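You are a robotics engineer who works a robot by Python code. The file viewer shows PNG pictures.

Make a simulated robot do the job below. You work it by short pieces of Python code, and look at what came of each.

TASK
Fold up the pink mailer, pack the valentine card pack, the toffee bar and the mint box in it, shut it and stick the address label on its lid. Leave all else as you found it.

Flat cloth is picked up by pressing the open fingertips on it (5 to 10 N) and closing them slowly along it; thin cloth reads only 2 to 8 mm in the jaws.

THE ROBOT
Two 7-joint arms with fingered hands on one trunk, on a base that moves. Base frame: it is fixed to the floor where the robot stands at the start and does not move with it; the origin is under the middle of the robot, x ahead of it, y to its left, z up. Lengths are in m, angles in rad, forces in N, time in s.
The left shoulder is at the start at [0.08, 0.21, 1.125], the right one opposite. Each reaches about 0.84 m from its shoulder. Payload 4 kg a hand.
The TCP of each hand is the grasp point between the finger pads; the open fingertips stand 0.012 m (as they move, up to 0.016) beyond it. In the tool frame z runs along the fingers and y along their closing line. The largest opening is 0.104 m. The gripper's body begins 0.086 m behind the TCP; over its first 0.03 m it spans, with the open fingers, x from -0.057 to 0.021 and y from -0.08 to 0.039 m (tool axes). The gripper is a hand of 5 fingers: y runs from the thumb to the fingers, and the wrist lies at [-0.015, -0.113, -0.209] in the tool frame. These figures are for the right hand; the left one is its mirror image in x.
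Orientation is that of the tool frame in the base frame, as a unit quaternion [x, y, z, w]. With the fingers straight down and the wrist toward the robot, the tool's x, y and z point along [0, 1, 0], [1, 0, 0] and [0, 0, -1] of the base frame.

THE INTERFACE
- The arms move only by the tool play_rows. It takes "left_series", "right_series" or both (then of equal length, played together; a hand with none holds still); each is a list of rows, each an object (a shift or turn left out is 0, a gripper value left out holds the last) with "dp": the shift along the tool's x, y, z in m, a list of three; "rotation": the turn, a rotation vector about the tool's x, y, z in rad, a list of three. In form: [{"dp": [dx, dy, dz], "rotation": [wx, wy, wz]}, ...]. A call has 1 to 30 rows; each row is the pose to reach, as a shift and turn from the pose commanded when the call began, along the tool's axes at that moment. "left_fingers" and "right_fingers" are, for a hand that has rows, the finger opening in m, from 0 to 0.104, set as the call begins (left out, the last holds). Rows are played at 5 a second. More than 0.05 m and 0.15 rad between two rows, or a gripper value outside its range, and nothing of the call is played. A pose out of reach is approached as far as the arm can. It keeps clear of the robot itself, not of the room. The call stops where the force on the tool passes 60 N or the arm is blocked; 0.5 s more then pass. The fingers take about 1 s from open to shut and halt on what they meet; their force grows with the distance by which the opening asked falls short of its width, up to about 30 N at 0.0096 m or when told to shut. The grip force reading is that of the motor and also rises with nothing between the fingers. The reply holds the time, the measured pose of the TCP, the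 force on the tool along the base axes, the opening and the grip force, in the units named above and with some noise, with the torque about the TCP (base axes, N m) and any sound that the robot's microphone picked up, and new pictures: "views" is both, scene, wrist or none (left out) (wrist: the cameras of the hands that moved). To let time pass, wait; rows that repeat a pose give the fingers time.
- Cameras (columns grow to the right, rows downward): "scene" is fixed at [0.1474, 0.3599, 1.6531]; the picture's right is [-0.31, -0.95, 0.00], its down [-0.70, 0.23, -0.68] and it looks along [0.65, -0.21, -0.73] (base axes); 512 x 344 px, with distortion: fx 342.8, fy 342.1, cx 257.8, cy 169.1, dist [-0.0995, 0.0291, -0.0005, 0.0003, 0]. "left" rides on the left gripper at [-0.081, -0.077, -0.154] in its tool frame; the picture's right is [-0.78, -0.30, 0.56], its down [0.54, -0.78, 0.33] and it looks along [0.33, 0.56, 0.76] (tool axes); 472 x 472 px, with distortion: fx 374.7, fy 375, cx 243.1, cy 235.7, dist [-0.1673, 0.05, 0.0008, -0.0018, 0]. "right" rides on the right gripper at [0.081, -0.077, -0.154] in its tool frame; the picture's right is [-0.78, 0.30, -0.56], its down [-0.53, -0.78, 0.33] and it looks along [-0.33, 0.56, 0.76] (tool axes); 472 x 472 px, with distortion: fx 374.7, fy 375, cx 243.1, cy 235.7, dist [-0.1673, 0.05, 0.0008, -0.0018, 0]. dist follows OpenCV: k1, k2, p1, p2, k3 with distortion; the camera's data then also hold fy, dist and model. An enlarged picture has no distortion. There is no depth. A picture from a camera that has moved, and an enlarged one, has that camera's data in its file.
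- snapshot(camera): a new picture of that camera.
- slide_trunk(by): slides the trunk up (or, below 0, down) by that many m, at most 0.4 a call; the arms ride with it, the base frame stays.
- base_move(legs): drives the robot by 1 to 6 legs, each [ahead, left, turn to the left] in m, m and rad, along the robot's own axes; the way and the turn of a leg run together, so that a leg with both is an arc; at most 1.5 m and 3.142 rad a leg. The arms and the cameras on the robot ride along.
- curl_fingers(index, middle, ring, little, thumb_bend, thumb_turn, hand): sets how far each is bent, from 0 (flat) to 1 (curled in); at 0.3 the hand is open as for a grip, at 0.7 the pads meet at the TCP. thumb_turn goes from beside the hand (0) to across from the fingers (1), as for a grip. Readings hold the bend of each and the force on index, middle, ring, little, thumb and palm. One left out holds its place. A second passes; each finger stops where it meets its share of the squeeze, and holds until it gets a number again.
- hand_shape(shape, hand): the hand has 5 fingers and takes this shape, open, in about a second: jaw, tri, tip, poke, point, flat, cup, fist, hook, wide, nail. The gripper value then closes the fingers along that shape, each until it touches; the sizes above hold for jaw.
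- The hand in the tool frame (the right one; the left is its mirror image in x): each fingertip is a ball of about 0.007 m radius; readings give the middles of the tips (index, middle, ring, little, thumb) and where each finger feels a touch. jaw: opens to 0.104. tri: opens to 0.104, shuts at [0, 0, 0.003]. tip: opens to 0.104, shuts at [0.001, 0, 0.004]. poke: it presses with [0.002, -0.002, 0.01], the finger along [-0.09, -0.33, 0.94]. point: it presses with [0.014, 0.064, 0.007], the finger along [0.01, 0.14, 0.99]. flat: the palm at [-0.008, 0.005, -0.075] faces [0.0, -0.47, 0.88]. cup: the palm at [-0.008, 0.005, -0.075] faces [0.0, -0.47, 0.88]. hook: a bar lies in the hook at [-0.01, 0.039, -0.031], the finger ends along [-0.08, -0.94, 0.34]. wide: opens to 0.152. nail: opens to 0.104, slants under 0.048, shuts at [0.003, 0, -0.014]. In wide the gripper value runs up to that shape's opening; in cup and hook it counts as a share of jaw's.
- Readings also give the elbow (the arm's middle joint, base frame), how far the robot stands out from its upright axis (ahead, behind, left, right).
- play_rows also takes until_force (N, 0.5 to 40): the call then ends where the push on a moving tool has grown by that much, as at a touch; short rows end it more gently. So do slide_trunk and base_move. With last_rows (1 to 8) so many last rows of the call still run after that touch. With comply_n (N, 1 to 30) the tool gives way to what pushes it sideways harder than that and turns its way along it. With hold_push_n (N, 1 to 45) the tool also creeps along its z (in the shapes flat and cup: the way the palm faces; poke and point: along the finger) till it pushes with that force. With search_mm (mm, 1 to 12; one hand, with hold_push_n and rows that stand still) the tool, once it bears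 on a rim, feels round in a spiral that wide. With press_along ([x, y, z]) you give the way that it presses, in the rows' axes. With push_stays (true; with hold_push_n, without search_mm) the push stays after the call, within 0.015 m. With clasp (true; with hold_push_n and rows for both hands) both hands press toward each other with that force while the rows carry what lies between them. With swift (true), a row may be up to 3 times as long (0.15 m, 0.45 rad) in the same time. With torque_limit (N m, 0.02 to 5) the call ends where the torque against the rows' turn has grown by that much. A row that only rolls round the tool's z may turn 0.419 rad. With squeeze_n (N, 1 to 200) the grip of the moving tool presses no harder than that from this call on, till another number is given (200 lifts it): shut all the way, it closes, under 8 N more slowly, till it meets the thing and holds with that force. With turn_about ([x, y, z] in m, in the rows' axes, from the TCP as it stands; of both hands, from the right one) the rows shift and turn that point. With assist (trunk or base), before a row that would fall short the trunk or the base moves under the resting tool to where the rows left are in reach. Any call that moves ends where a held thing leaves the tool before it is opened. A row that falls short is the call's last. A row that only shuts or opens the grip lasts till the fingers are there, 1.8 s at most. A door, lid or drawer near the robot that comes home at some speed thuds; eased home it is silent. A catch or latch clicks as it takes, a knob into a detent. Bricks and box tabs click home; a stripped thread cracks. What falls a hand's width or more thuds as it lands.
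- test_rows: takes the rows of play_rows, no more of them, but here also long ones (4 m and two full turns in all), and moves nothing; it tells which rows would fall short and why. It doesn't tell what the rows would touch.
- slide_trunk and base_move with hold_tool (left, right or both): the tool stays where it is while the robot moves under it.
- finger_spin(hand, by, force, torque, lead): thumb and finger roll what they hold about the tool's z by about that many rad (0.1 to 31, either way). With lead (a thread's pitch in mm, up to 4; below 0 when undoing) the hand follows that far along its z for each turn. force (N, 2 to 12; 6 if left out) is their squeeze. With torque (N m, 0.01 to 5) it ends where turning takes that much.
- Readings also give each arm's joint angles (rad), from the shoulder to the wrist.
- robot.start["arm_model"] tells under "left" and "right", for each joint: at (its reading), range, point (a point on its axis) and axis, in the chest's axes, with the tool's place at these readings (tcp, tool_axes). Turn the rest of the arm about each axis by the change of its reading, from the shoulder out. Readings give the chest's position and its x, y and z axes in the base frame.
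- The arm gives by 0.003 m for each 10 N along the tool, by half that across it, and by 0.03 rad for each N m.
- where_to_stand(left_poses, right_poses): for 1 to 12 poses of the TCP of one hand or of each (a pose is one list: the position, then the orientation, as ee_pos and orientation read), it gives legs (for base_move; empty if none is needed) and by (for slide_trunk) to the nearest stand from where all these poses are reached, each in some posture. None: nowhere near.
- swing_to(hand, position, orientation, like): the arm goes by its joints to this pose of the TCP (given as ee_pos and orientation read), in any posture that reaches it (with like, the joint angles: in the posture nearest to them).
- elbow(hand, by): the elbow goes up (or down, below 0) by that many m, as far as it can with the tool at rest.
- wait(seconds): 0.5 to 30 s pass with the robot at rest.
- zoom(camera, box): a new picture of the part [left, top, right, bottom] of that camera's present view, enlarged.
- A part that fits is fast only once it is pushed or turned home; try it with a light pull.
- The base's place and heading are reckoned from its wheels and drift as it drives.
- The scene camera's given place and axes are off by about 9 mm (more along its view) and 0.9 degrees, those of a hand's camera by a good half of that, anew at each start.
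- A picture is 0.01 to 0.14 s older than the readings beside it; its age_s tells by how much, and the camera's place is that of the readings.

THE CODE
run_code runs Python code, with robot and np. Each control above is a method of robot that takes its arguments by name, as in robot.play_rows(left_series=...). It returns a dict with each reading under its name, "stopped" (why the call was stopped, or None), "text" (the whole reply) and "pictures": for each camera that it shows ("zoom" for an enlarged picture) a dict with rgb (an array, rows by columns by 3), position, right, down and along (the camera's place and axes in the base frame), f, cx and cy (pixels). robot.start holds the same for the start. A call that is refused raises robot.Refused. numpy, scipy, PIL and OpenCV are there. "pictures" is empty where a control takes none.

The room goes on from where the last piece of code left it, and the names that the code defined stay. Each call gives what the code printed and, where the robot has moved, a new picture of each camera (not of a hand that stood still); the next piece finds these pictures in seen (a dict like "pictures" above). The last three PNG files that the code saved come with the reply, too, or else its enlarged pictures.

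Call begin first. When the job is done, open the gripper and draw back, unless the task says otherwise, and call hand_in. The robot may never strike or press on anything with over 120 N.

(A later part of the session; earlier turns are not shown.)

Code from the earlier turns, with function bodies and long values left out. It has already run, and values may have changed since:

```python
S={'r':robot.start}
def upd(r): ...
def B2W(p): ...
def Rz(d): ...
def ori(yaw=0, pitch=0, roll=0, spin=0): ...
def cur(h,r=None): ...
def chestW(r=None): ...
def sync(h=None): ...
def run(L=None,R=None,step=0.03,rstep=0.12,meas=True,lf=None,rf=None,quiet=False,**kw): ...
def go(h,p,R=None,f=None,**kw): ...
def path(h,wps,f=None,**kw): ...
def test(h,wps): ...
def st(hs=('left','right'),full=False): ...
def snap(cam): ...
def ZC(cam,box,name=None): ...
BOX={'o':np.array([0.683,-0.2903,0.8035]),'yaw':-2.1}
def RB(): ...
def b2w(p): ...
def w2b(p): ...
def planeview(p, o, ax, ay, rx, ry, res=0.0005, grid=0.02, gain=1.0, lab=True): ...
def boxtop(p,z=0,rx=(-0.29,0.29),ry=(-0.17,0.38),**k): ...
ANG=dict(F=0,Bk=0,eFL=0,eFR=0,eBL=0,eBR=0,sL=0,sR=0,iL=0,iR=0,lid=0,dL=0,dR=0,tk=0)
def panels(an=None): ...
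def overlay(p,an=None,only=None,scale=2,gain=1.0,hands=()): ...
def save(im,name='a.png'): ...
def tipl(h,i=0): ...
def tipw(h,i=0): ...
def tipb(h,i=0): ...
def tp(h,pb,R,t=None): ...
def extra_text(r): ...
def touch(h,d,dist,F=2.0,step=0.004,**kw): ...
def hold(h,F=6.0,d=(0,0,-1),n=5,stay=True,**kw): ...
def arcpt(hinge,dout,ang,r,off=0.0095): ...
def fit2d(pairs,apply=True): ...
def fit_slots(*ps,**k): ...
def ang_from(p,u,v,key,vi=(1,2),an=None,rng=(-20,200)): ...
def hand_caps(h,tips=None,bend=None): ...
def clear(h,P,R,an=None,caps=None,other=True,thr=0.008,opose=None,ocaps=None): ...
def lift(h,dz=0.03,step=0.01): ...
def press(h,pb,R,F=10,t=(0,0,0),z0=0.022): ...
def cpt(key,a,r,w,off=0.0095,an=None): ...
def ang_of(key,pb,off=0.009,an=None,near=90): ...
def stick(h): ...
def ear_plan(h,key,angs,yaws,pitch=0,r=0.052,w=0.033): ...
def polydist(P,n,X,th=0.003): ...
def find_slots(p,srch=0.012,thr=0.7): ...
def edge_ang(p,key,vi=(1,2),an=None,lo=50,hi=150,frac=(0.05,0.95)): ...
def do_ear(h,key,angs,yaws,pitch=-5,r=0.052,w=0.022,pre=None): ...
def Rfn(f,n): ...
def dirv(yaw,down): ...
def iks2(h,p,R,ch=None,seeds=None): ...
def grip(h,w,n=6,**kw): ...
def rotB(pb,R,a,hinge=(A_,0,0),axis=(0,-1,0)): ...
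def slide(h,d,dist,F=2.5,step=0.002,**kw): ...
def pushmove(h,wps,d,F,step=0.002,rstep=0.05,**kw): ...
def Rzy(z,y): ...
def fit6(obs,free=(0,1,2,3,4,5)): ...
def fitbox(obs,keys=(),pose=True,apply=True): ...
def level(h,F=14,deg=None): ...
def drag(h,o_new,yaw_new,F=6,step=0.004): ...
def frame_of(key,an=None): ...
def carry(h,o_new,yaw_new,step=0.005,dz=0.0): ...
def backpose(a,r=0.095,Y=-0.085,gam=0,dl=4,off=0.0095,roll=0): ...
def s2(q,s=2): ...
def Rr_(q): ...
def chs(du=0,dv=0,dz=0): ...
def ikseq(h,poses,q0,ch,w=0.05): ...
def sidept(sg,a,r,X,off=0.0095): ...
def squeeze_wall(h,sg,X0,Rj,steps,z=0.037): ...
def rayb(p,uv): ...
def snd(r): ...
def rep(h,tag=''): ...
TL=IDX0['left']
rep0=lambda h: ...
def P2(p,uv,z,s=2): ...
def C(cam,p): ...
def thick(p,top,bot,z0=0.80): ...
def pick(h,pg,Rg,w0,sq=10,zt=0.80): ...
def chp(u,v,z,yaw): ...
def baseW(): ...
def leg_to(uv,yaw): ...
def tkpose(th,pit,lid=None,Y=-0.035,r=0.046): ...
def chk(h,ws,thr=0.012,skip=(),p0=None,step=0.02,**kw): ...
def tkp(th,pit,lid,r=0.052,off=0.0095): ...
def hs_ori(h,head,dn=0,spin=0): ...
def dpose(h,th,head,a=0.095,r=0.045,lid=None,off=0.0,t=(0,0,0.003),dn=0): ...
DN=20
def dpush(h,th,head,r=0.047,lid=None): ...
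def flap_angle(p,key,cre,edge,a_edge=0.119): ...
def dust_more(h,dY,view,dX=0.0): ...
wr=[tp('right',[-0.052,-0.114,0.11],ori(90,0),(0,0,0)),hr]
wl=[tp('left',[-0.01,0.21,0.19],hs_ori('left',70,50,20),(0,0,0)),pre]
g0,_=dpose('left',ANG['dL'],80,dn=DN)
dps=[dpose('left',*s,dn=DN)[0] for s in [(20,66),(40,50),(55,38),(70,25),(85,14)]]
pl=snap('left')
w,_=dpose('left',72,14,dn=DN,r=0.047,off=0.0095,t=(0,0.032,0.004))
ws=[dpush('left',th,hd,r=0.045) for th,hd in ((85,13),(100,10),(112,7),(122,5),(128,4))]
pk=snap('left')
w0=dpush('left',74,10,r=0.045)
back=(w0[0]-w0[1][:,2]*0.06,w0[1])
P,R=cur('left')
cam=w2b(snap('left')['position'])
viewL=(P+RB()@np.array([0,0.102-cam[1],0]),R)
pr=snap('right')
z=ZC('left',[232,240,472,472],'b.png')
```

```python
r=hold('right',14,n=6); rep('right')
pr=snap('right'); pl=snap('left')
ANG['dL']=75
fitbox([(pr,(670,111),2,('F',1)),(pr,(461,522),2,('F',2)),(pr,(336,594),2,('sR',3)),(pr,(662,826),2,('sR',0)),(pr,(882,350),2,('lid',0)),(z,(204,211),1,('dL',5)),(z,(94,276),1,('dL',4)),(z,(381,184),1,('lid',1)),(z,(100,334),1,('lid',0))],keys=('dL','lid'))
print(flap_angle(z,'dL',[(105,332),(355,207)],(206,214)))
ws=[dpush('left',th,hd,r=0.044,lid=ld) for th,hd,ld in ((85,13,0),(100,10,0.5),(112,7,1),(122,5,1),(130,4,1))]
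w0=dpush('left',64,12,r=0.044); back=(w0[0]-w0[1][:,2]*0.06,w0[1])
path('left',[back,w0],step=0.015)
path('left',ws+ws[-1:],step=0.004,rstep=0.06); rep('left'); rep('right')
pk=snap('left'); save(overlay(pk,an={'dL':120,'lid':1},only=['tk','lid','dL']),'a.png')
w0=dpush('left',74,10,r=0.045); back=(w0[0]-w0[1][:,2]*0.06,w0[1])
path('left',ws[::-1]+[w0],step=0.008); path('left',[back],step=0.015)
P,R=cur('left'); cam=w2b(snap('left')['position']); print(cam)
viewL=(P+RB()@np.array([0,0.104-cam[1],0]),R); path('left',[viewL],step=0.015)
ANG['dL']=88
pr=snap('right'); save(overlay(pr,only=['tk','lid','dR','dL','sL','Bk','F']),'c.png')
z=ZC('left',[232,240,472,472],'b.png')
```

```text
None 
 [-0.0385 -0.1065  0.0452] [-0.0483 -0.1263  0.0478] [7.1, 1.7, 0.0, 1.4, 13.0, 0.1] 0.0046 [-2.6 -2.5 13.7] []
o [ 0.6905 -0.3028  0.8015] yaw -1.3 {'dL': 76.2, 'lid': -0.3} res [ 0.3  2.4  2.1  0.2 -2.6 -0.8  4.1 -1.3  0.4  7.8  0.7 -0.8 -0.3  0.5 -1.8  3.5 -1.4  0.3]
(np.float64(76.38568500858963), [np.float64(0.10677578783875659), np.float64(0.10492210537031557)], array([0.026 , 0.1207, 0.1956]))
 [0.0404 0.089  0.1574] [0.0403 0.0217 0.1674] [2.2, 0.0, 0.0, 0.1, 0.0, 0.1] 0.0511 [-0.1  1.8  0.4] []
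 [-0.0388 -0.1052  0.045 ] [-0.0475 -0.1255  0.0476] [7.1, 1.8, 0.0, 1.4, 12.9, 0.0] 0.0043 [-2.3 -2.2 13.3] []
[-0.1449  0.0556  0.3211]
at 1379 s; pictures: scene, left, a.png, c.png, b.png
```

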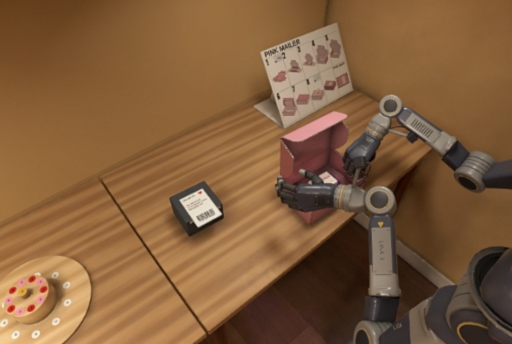

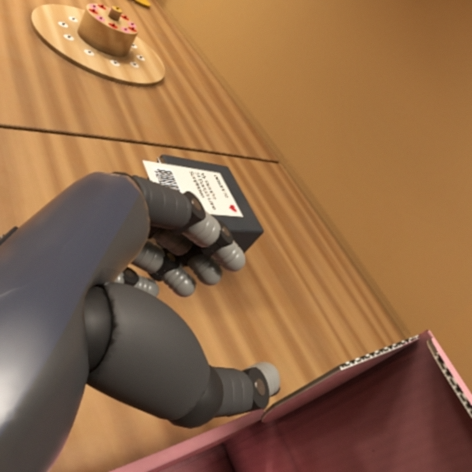

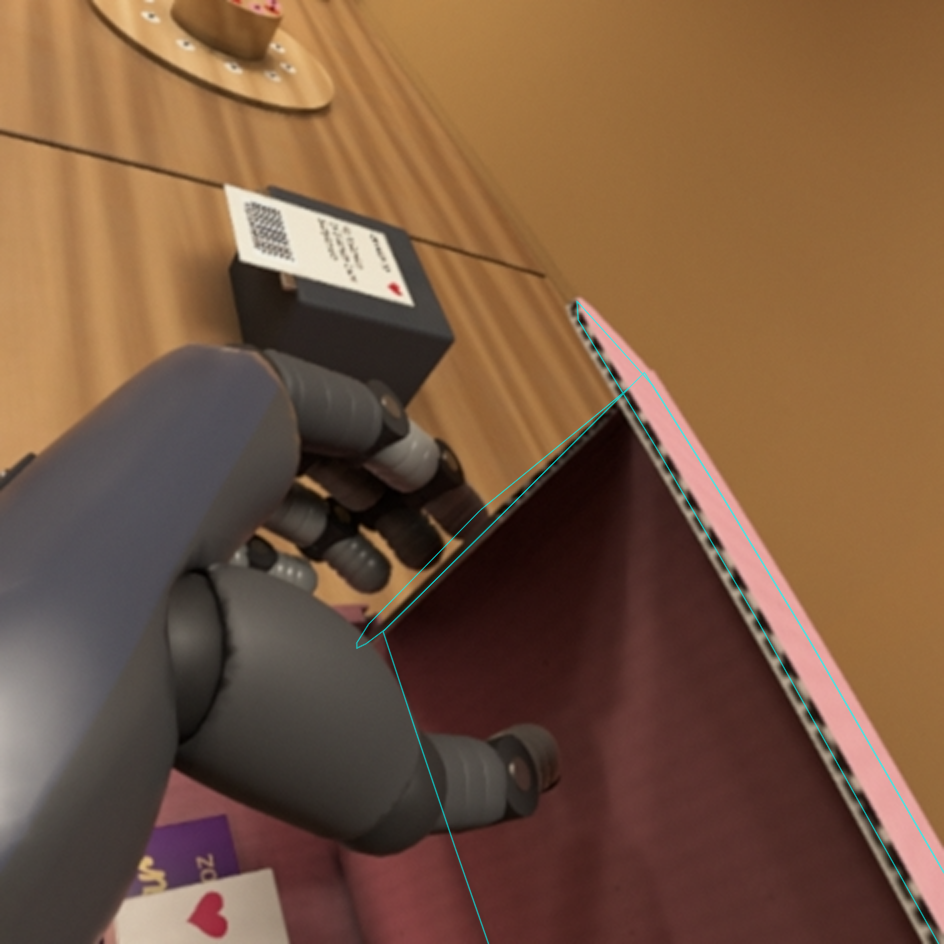

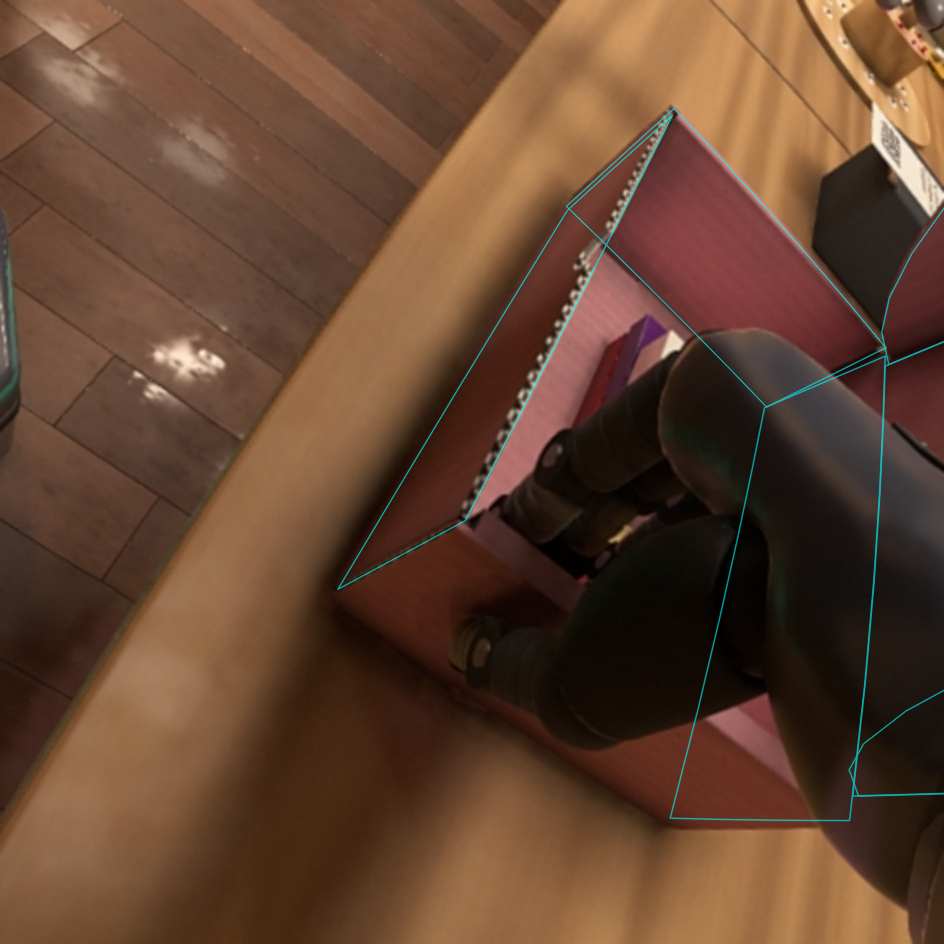

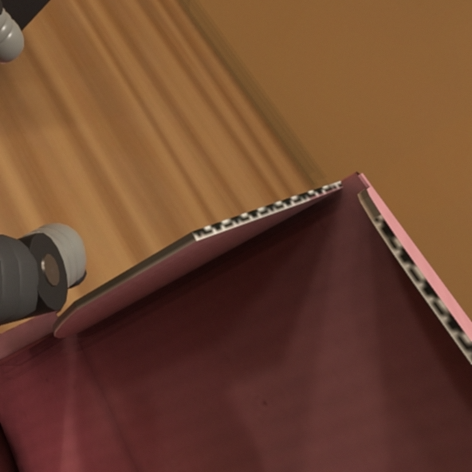

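```python
a,_,_=flap_angle(z,'dL',[(75,336),(338,198)],(195,240)); print(a)
if a<89.5:
    dY=np.radians(91-a)*0.052
    ws=[dpush('left',th,hd,r=0.044,lid=ld) for th,hd,ld in ((85,13,0),(100,10,0.5),(112,7,1),(122,5,1),(130,4,1))]
    wl_=(ws[-1][0]+RB()@np.array([0.001,-dY,0]),ws[-1][1])
    path('left',[back,w0],step=0.015)
    path('left',ws+[wl_,wl_],step=0.004,rstep=0.06); rep('left')
    path('left',ws[::-1]+[w0],step=0.008); path('left',[back,viewL],step=0.015)
    z=ZC('left',[232,240,472,472],'b.png')
```

```text
83.19451129586892
 [0.0415 0.0864 0.1582] [0.0416 0.0191 0.1679] [2.1, 0.1, 0.0, 0.0, 0.0, 0.1] 0.0509 [ 0.3  2.8 -0.1] []
at 1390 s; pictures: scene, b.png
```

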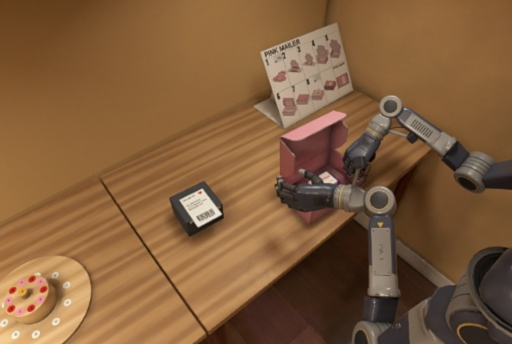

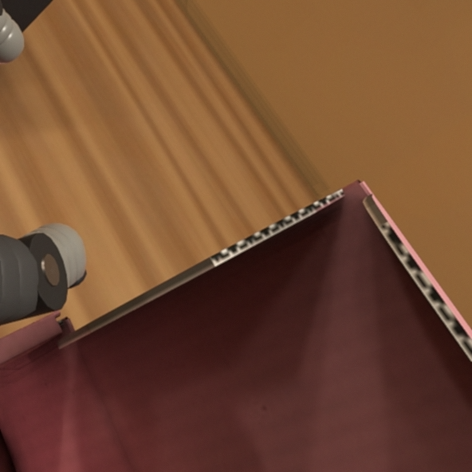

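```python
ANG['dL']=91
wl=[tp('left',[-0.06,0.20,0.19],hs_ori('left',45,50,20),(0,0,0)),([0.62,-0.03,0.99],ori(-70,0))]
chk('left',wl); print(test('left',wl))
path('left',wl,step=0.02,rstep=0.1)
P,R=cur('right'); go('right',P+[0,0,0.0035],R,step=0.002); rep('right')
P,R=cur('right'); pb=w2b(P); Rb=RB().T@R; o0=BOX['o'].copy(); y0=BOX['yaw']; wsr=[]
o1=np.array([0.705,-0.30,0.8015])
for s in np.linspace(0,1,10)[1:]:
    o=o0+(o1-o0)*s; yw=y0+(-90-y0)*s; wsr.append((o+Rz(yw)@pb,Rz(yw)@Rb))
print(test('right',wsr)); ikseq('right',wsr[::2],S['r']['right_joint angles'],chestW())
```

```text
path clear
every row is in reach
left fingertips at the last pose, as now bent (base frame): [[0.608, 0.156, 0.984], [0.622, 0.166, 0.984], [0.634, 0.177, 0.988], [0.648, 0.185, 1.001], [0.571, 0.21, 0.984]]
 [-0.0376 -0.1058  0.0431] [-0.0473 -0.1264  0.0437] [8.6, 1.1, 0.0, 1.1, 10.9, 0.0] 0.004 [ 0.7 -1.   8. ] []
every row is in reach
right fingertips at the last pose, as now bent (base frame): [[0.644, -0.026, 0.84], [0.651, -0.042, 0.84], [0.659, -0.056, 0.845], [0.661, -0.073, 0.857], [0.629, -0.041, 0.841]]
   [ 0.41  0.73 -0.61  1.24  1.02 -1.63 -1.18] elbow [ 0.35 -0.58  0.96] err 0.000 0.000
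   [ 0.41  0.52 -0.61  1.55  0.79 -1.52 -0.79] elbow [ 0.3  -0.56  0.92] err 0.000 0.000
   [ 0.3   0.39 -0.64  1.72  0.48 -1.42 -0.35] elbow [ 0.27 -0.54  0.91] err 0.000 0.000
   [ 0.11  0.38 -0.67  1.74  0.13 -1.39  0.18] elbow [ 0.28 -0.52  0.91] err 0.000 0.000
   [-0.14  0.5  -0.68  1.59 -0.11 -1.49  0.7 ] elbow [ 0.31 -0.49  0.92] err 0.000 0.000
at 1398 s; pictures: scene, left
```

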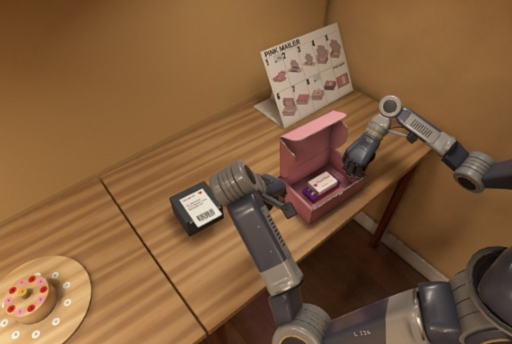

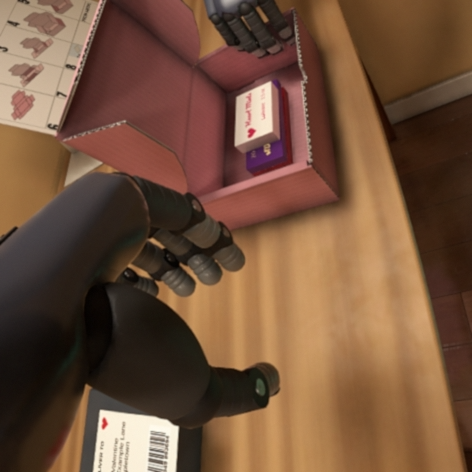

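```python
for i in range(3):
    if B2W(S['r']['right_wrist_force'])[2]>1.5:
        P,R=cur('right'); go('right',P+[0,0,0.002],R,step=0.002); rep('right')
P,R=cur('right'); pb=w2b(P); Rb=RB().T@R; wsr=[]
for s in np.linspace(0,1,10)[1:]:
    o=o0+(o1-o0)*s; yw=y0+(-90-y0)*s; wsr.append((o+Rz(yw)@pb,Rz(yw)@Rb))
r=path('right',wsr,step=0.007,rstep=0.05)
BOX['o']=o1.copy(); BOX['yaw']=-90.0
rep('right')
pl=snap('left'); pr=snap('right'); save(overlay(pl),'a.png'); save(overlay(pr),'b.png')
```

```text
[-0.0379 -0.1051  0.0426] [-0.0473 -0.1264  0.0435] [8.2, 1.0, 0.0, 0.9, 10.5, 0.0] 0.0038 [ 0.9 -0.   5.2] []
 [-0.0383 -0.1049  0.043 ] [-0.0478 -0.1261  0.0439] [7.6, 0.9, 0.0, 0.7, 10.0, 0.0] 0.0037 [ 1.5 -0.1  2. ] []
 [-0.0387 -0.1053  0.0427] [-0.0481 -0.1266  0.0436] [7.3, 1.1, 0.0, 0.8, 9.3, 0.0] 0.0035 [-0.8 -0.5 -0.2] []
 [-0.0401 -0.1058  0.0434] [-0.0492 -0.1269  0.0445] [5.3, 1.9, 0.0, 2.3, 8.9, 0.1] 0.0041 [-0.2  0.2 -0.7] []
at 1408 s; pictures: scene, right, a.png, b.png
```

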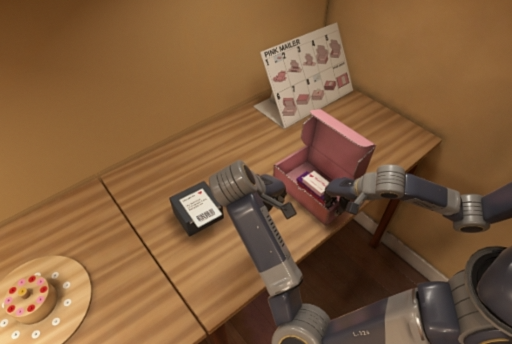

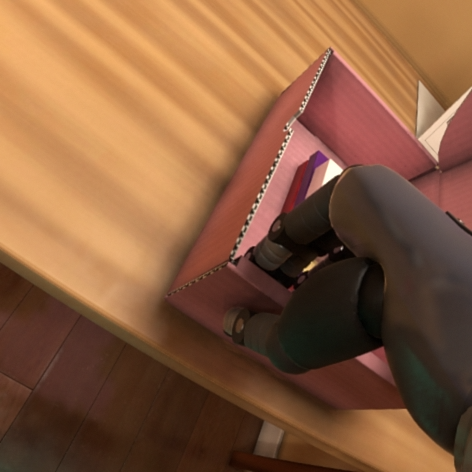

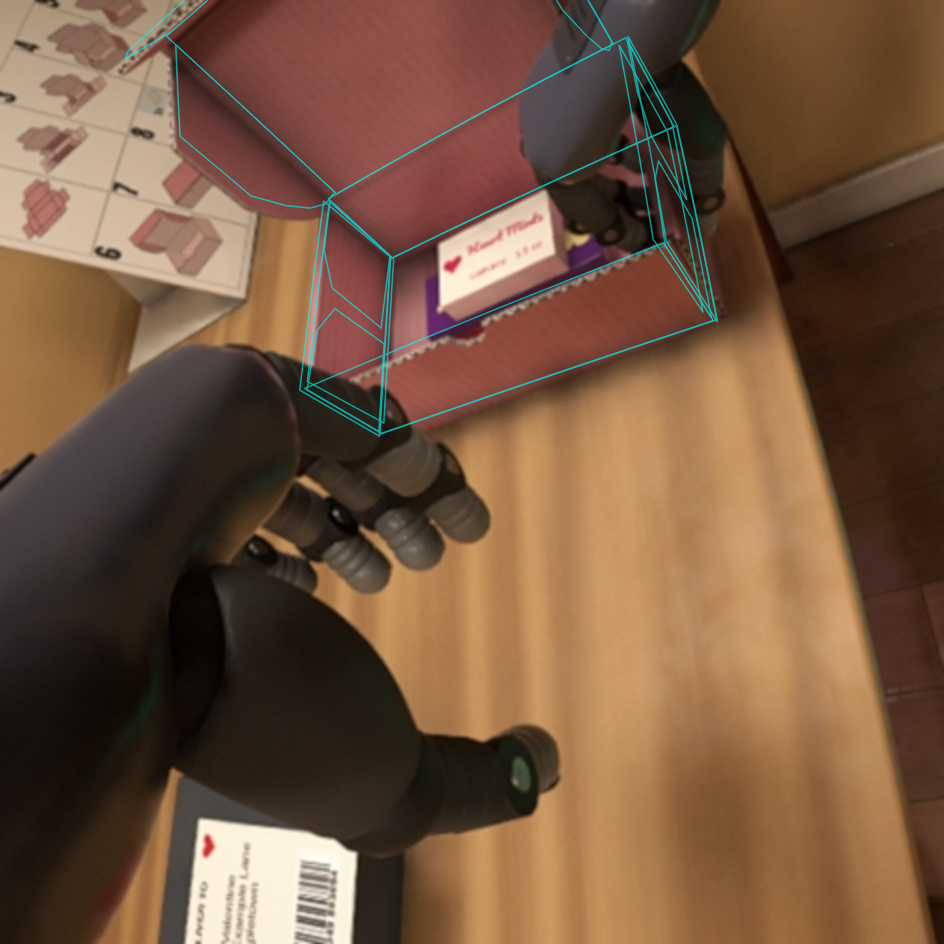

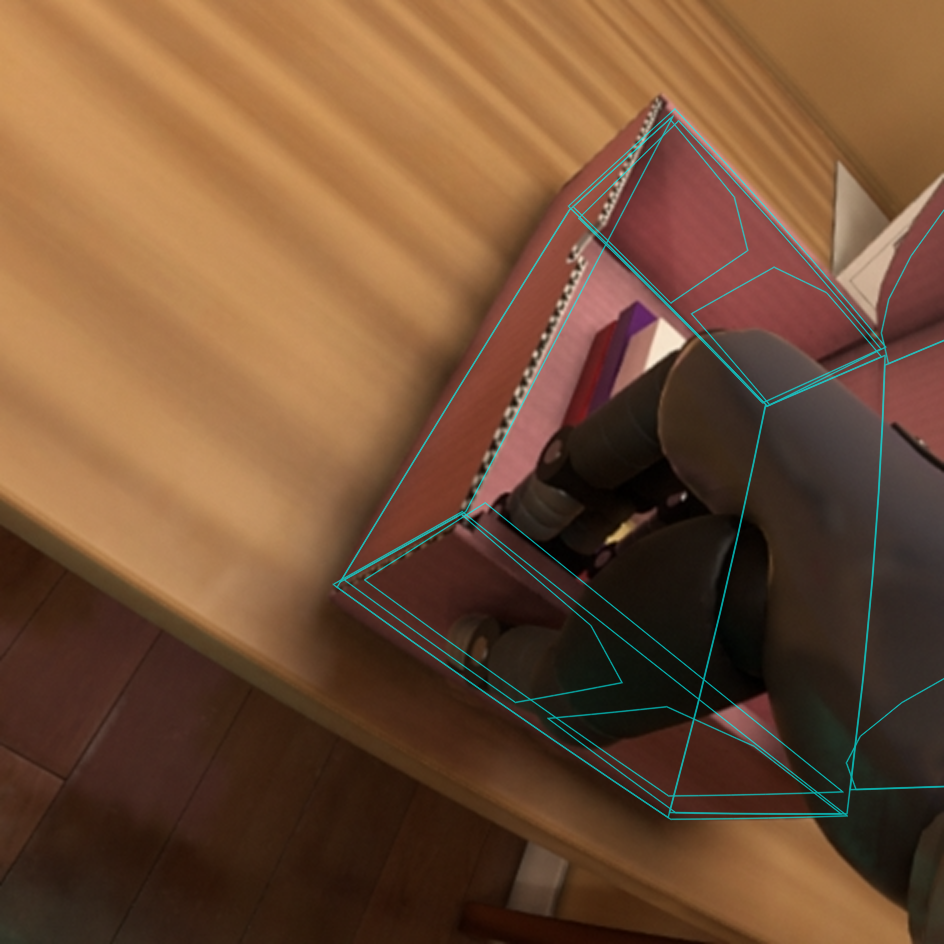

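```python
BOX['yaw']=-88.0; BOX['o']=np.array([0.703,-0.296,0.8015])
r=grip('right',0.035,n=4,squeeze_n=200)
P,R=cur('right')
wr=[(P+[0,0.003,0.055],R),(P+[-0.08,0.0,0.10],R),([0.50,-0.48,0.97],ori(45,0)),([0.60,-0.52,0.96],ori(80,15))]
chk('right',wr); print(test('right',wr))
path('right',wr,step=0.02,rstep=0.1)
stick('left')
go('left',[0.62,-0.05,0.93],ori(-85,10))
r=upd(robot.base_move(legs=[[0.07,0,0]])); print(r['stopped'],baseW()); sync('left'); sync('right')
grip('right',0.055,n=4)
st(full=True)
pl=snap('left'); pr=snap('right'); save(overlay(pl),'a.png'); save(overlay(pr),'b.png')
```

```text
('F', 'index2') (10, [-0.05, -0.111, 0.067])
   ('F', 'index3') (10, [-0.05, -0.111, 0.067])
   ('sR', 'thumb3') (11, [-0.05, -0.111, 0.067])
every row is in reach
right fingertips at the last pose, as now bent (base frame): [[0.731, -0.262, 0.961], [0.748, -0.258, 0.961], [0.764, -0.256, 0.965], [0.78, -0.254, 0.977], [0.746, -0.308, 0.949]]
None (array([ 0.1744, -0.2841]), np.float64(-0.003772949934269576))
left p [ 0.6907 -0.0501  0.9301] z [ 0.01 -0.17 -0.98] y [ 0.09 -0.98  0.17] F [ 0.2 -0.1 -0.5] w 0.0506 ff [0.1, 0.0, 0.0, 0.0, 0.1, 0.1]
   j [0.75, 0.923, -0.693, 1.183, 1.417, -1.792, -1.297] elbow [0.4126 0.0928 0.9997] bend [0.01, 1.0, 1.0, 1.0, 0.98, 0.87]
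right p [ 0.6713 -0.5223  0.9592] z [ 0.05  0.26 -0.96] y [0.17 0.95 0.26] F [ 0.2 -1.1  0.3] w 0.0529 ff [0.0, 0.0, 0.0, 0.0, 0.0, 0.0]
   j [0.778, 0.841, -0.553, 1.326, 1.419, -1.847, -1.187] elbow [ 0.3989 -0.6494  0.9819] bend [0.49, 0.49, 0.49, 0.49, 0.5, 1.0]
at 1425 s; pictures: scene, right, left, a.png, b.png
```

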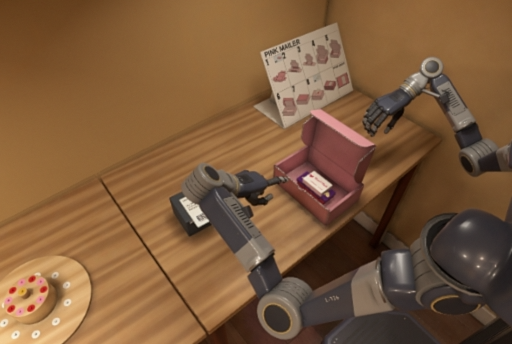

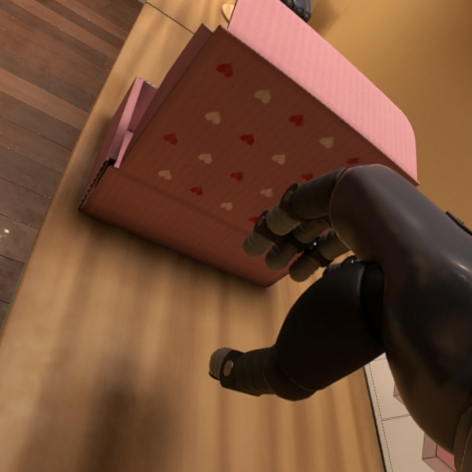

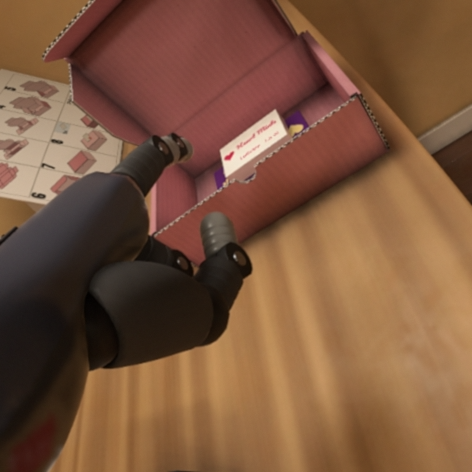

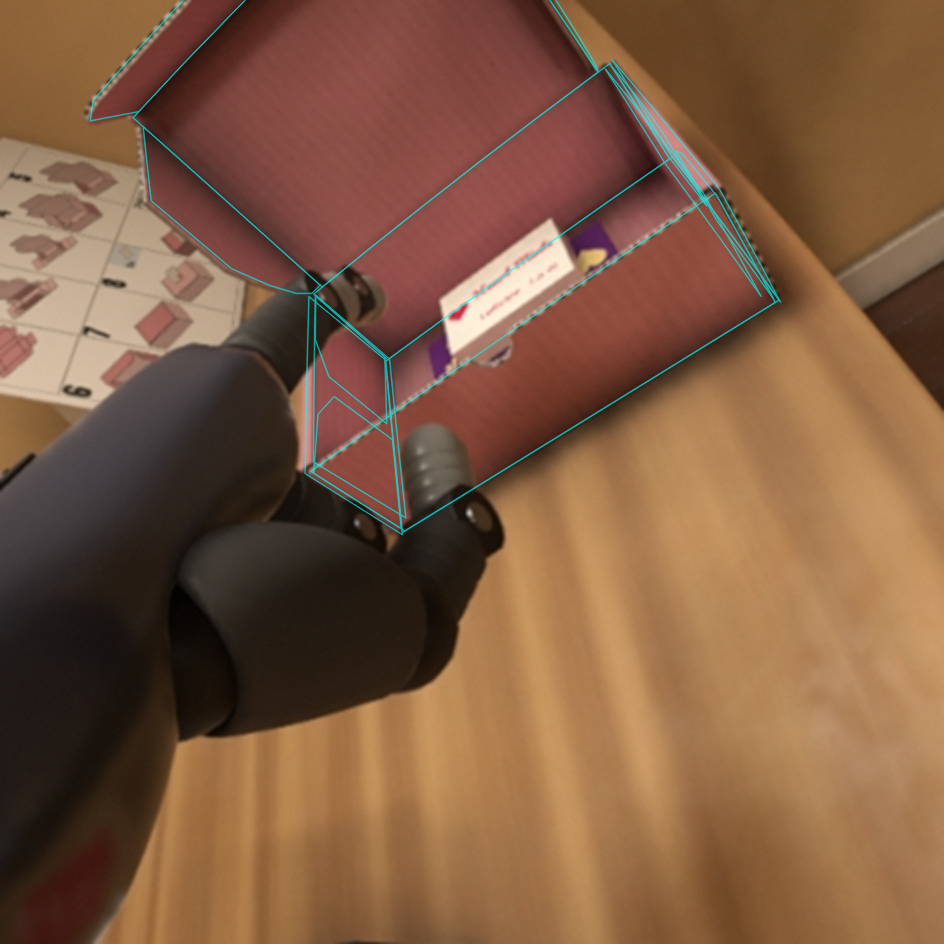

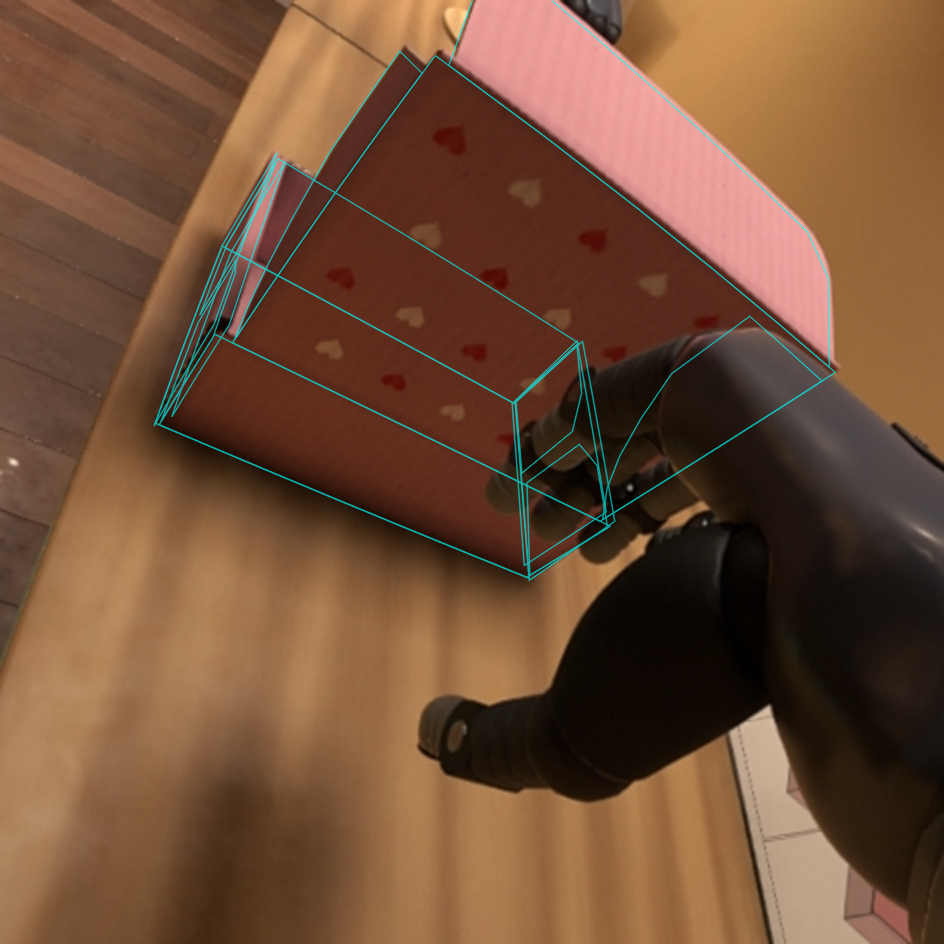

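```python
Rst=ori(0,13)
stop=tp('left',[-0.087,0.0,0.047],Rst,TL)
wl=[tp('left',[-0.11,0.0,0.06],Rst,TL),stop]
chk('left',wl,thr=0.015); print(test('left',wl))
tmR=np.array(S['r']['right_fingertips'][1]); tmR[0]=0; print(S['r']['right_fingertips'])
def lidpose(al,pit=40,a=0.057,Y=0.0,bk=90,off=0.0087):
    an={'Bk':bk,'lid':180-bk-al}
    p=cpt('lid',an['lid'],a,0.107-Y,off=off,an={'Bk':bk})
    return tp('right',p,ori(180,pit),tmR),an
lp=[]
for al,bk,off in ((94,86.5,0.02),(94,86.5,0.009),(80,88,0.0087),(65,90,0.0087),(50,90,0.0087),(38,90,0.0087),(29,90,0.0087)):
    w,an=lidpose(al,bk=bk,off=off); lp.append(w)
    print(al,w2b(w[0]+w[1]@np.array(S['r']['right_fingertips'][4])),[c for c in clear('right',*w,an=an,thr=0.008,other=False)])
chk('right',lp[:1]); print(test('right',lp)); ikseq('right',lp[::3],S['r']['right_joint angles'],chestW())
```

```text
('F', 'index3') (1, [-0.175, 0.012, 0.001])
every row is in reach
left fingertips at the last pose, as now bent (base frame): [[0.729, 0.044, 0.848], [0.709, 0.152, 0.856], [0.722, 0.161, 0.862], [0.733, 0.165, 0.866], [0.7, 0.101, 0.836]]
[[0.0056, 0.0347, 0.0038], [-0.0109, 0.0346, 0.004], [-0.0279, 0.0347, -0.0003], [-0.0428, 0.0366, -0.0123], [0.0004, -0.0353, 0.0027]]
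94 [ 0.1592 -0.0004  0.0834] [('lid', 'little2', 4), ('lid', 'little3', 6)]
94 [ 0.1482 -0.0004  0.0842] [('lid', 'index2', 6), ('lid', 'index3', 0), ('lid', 'little2', -7), ('lid', 'little3', -5), ('lid', 'middle1', 7), ('lid', 'middle2', 6), ('lid', 'middle3', 0), ('lid', 'ring3', 3)]
80 [ 0.1321 -0.0004  0.0857] [('lid', 'index3', 0), ('lid', 'little2', 0), ('lid', 'little3', 1), ('lid', 'middle3', 0), ('lid', 'ring3', 3)]
65 [ 0.1147 -0.0004  0.0834] [('lid', 'index3', 0), ('lid', 'little2', 6), ('lid', 'little3', 8), ('lid', 'middle3', 0), ('lid', 'ring3', 4)]
50 [ 0.1009 -0.0004  0.0773] [('lid', 'index3', 0), ('lid', 'middle3', 0), ('lid', 'ring3', 4)]
38 [ 0.0913 -0.0004  0.07  ] [('Bk', 'thumb3', 6), ('lid', 'index3', 0), ('lid', 'middle3', 0), ('lid', 'ring3', 4), ('lid', 'thumb3', 6)]
29 [ 0.0852 -0.0004  0.0633] [('Bk', 'thumb3', -1), ('lid', 'index3', 0), ('lid', 'middle3', 0), ('lid', 'ring3', 4), ('lid', 'thumb3', 3)]
   ('lid', 'index3') (11, [0.134, -0.0, 0.108])
   ('lid', 'little2') (5, [0.134, -0.0, 0.108])
   ('lid', 'little3') (6, [0.134, -0.0, 0.108])
   ('lid', 'middle3') (11, [0.134, -0.0, 0.108])
every row is in reach
right fingertips at the last pose, as now bent (base frame): [[0.768, -0.068, 0.908], [0.783, -0.061, 0.908], [0.799, -0.058, 0.911], [0.816, -0.057, 0.922], [0.793, -0.116, 0.864]]
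   [ 0.49  0.83 -0.45  0.79  1.66 -1.78 -1.62] elbow [ 0.43 -0.6   0.98] err 0.000 0.000
   [ 0.43  0.78 -0.46  0.88  1.66 -1.7  -1.56] elbow [ 0.43 -0.59  0.97] err 0.000 0.000
   [ 0.38  0.75 -0.47  0.87  1.65 -1.63 -1.59] elbow [ 0.43 -0.57  0.96] err 0.000 0.000
at 1425 s; pictures: scene
```

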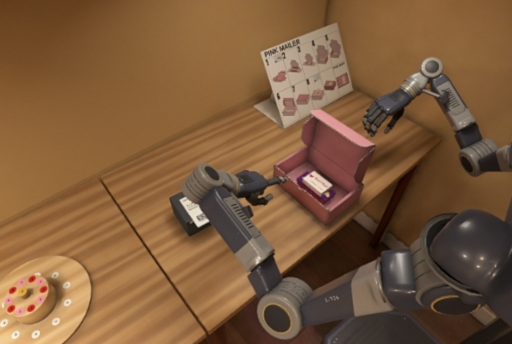

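```python
lp=[lidpose(al,bk=bk,off=off,a=a,pit=pit)[0] for al,bk,off,a,pit in ((94,86.5,0.022,0.085,45),(94,86.5,0.011,0.085,45),(80,88,0.0087,0.085,45),(70,90,0.0087,0.085,44),(60,90,0.0087,0.082,42))]
run(L=wl[:1],R=lp[:1],step=0.02,rstep=0.1)
path('left',wl[1:],step=0.006); rep0('left')
path('right',lp[1:],step=0.005); rep('right'); rep0('left')
an={'Bk':90,'lid':29}
pl=snap('left'); pr=snap('right'); save(overlay(pl,an=an,only=['tk','lid','dR','dL','sL','sR','Bk','F']),'a.png'); save(overlay(pr,an=an,only=['tk','lid','dR','dL','sL','sR','Bk','F']),'b.png')
zs=ZC('scene',[260,100,390,230],'c.png')
```

```text
[-0.0876  0.0023  0.047 ] [0.4, 0.0, 0.1, 0.1, 0.0, 0.0] [0.01, 1.0, 1.0, 1.0, 0.98, 0.87] [0.565, 0.773, -0.714, 0.918, 1.354, -1.541, -1.569]
 [0.0428 0.0102 0.149 ] [ 0.0946 -0.0004  0.102 ] [3.5, 0.0, 0.0, 0.0, 0.1, 0.0] 0.0554 [-0.8 -3.1  1.4] []
[-0.0866  0.0003  0.0483] [3.0, 0.0, 0.0, 0.1, 0.0, 0.0] [0.0, 1.0, 1.0, 1.0, 0.98, 0.87] [0.564, 0.775, -0.714, 0.911, 1.354, -1.541, -1.574]
at 1432 s; pictures: scene, right, left, a.png, b.png, c.png
```

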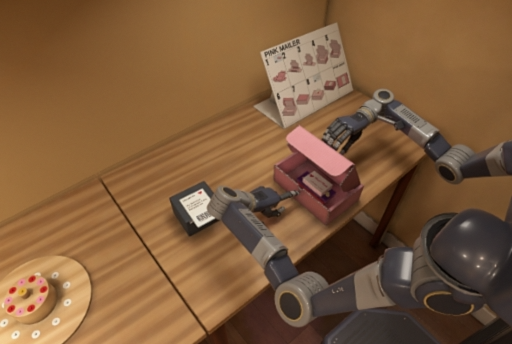

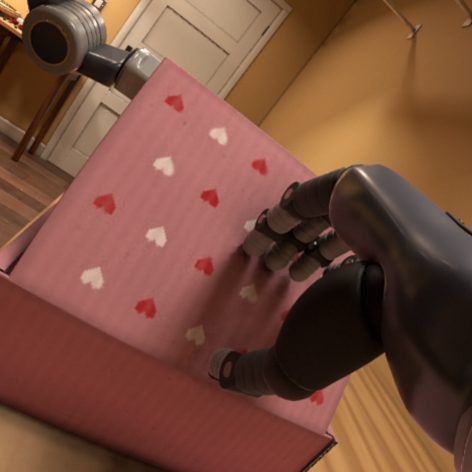

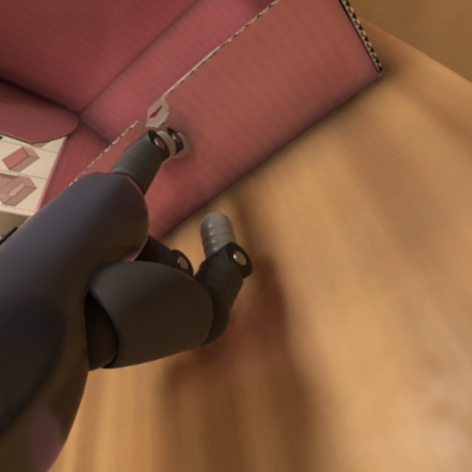

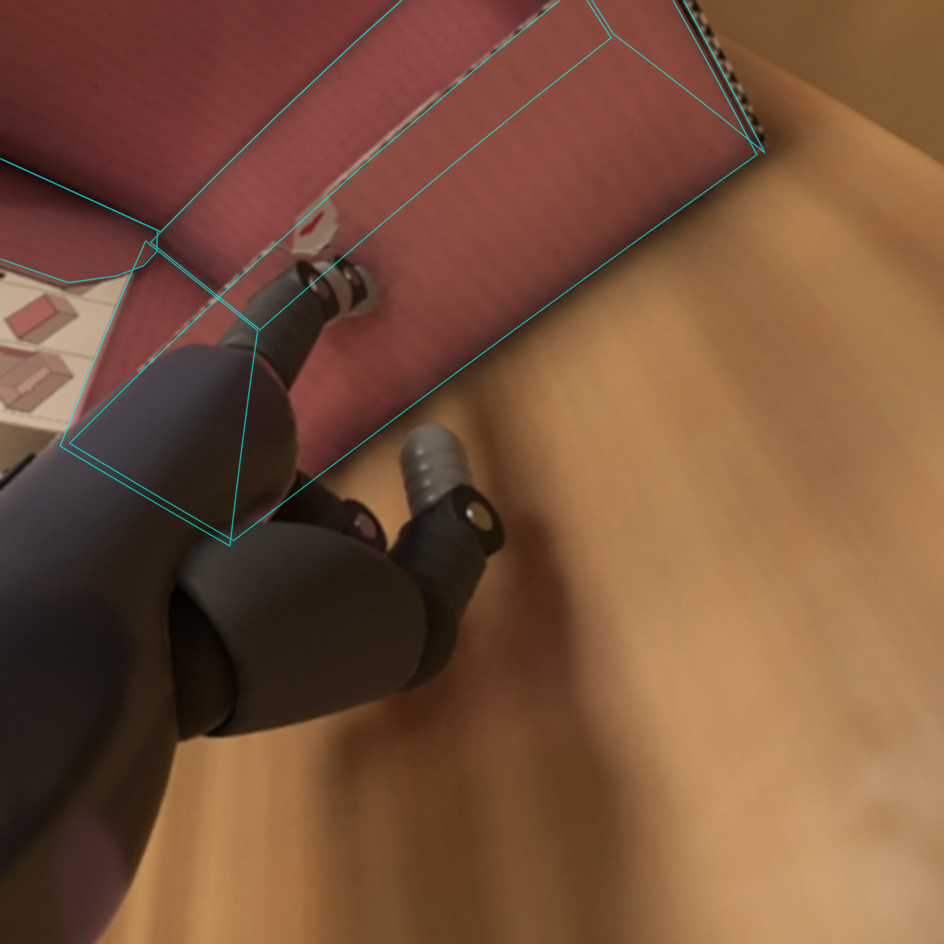

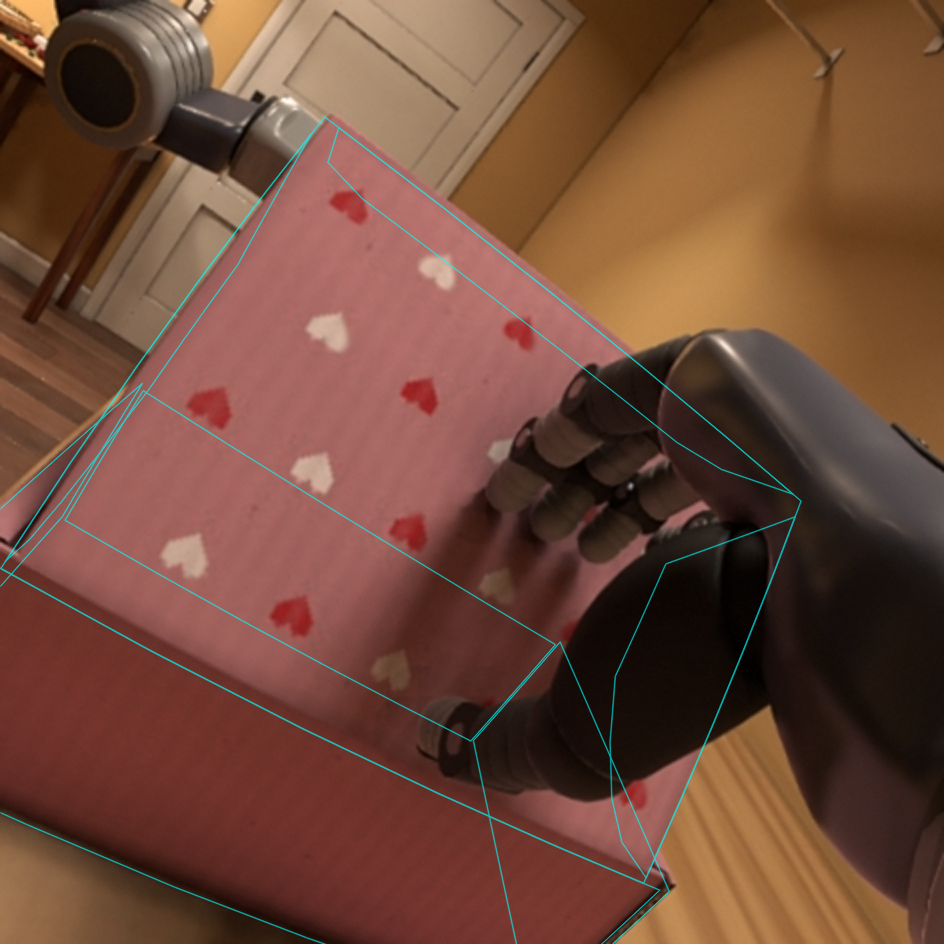

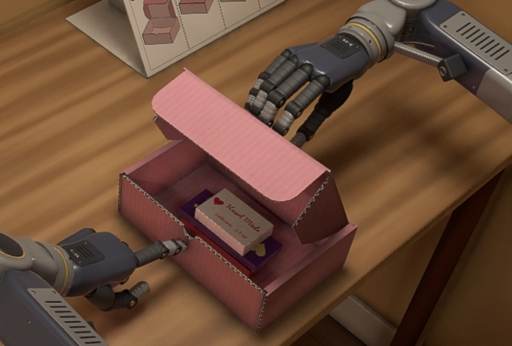

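```python
z1=ZC('left',[20,85,110,175]); z2=ZC('scene',[325,170,375,220]); z3=ZC('right',[0,190,90,290])
br=lambda z,g: np.clip(z['rgb'].astype(float)*g,0,255).astype(np.uint8)
save(br(z1,1.8),'a.png'); save(br(z2,1.8),'b.png'); save(br(z3,1.5),'c.png')
```

```text
at 1432 s; pictures: a.png, b.png, c.png
```

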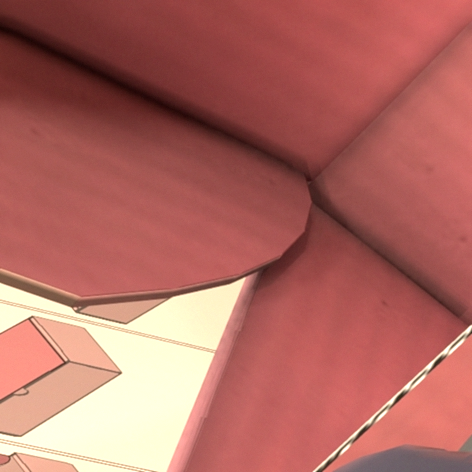

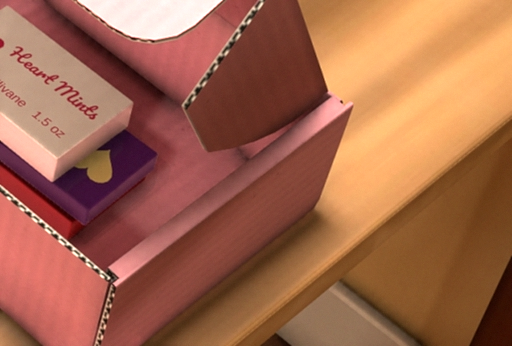

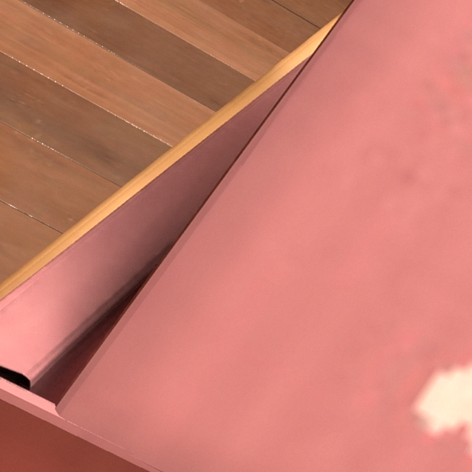

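```python
def meanF(h,n=4):
    r=grip_still(h,n); return B2W(r[h+'_mean force'])
def grip_still(h,n=4): return upd(robot.play_rows(**{h+'_series':[{'dp':[0,0,0]}]*n}))
for al,a,pit in ((52,0.078,42),(44,0.072,41),(38,0.066,40),(32,0.060,40)):
    w,an=lidpose(al,a=a,pit=pit); path('right',[w],step=0.005); F=RB().T@meanF('right'); n=np.array([np.sin(np.radians(al)),0,np.cos(np.radians(al))])
    print(al,F.round(2),'torque %.3f'%(F@n*a),S['r']['right_finger forces'],S['r']['left_finger forces'][0])
rep('right')
pl=snap('left'); pr=snap('right'); save(overlay(pl,an=an,only=['tk','lid','dR','dL','sL','sR','Bk','F']),'a.png'); save(overlay(pr,an=an,only=['tk','lid','dR','dL','sL','sR','Bk','F']),'b.png')
zs=ZC('scene',[260,120,380,230],'c.png')
```

```text
52 [1.53 0.15 2.39] torque 0.209 [2.7, 0.0, 0.0, 0.1, 0.1, 0.1] 0.1
44 [1.72 0.44 2.72] torque 0.227 [0.0, 2.9, 0.0, 0.0, 0.0, 0.0] 0.0
38 [ 1.38 -0.55  4.02] torque 0.265 [0.0, 3.3, 0.0, 0.0, 0.6, 0.0] 0.1
32 [ 1.13 -0.93  3.65] torque 0.222 [0.0, 3.4, 0.0, 0.0, 0.6, 0.0] 0.0
 [0.0316 0.0108 0.1098] [0.0855 0.0004 0.0656] [0.0, 3.4, 0.0, 0.0, 0.6, 0.0] 0.0548 [-0.6 -2.5  3.7] []
at 1440 s; pictures: scene, right, a.png, b.png, c.png
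```

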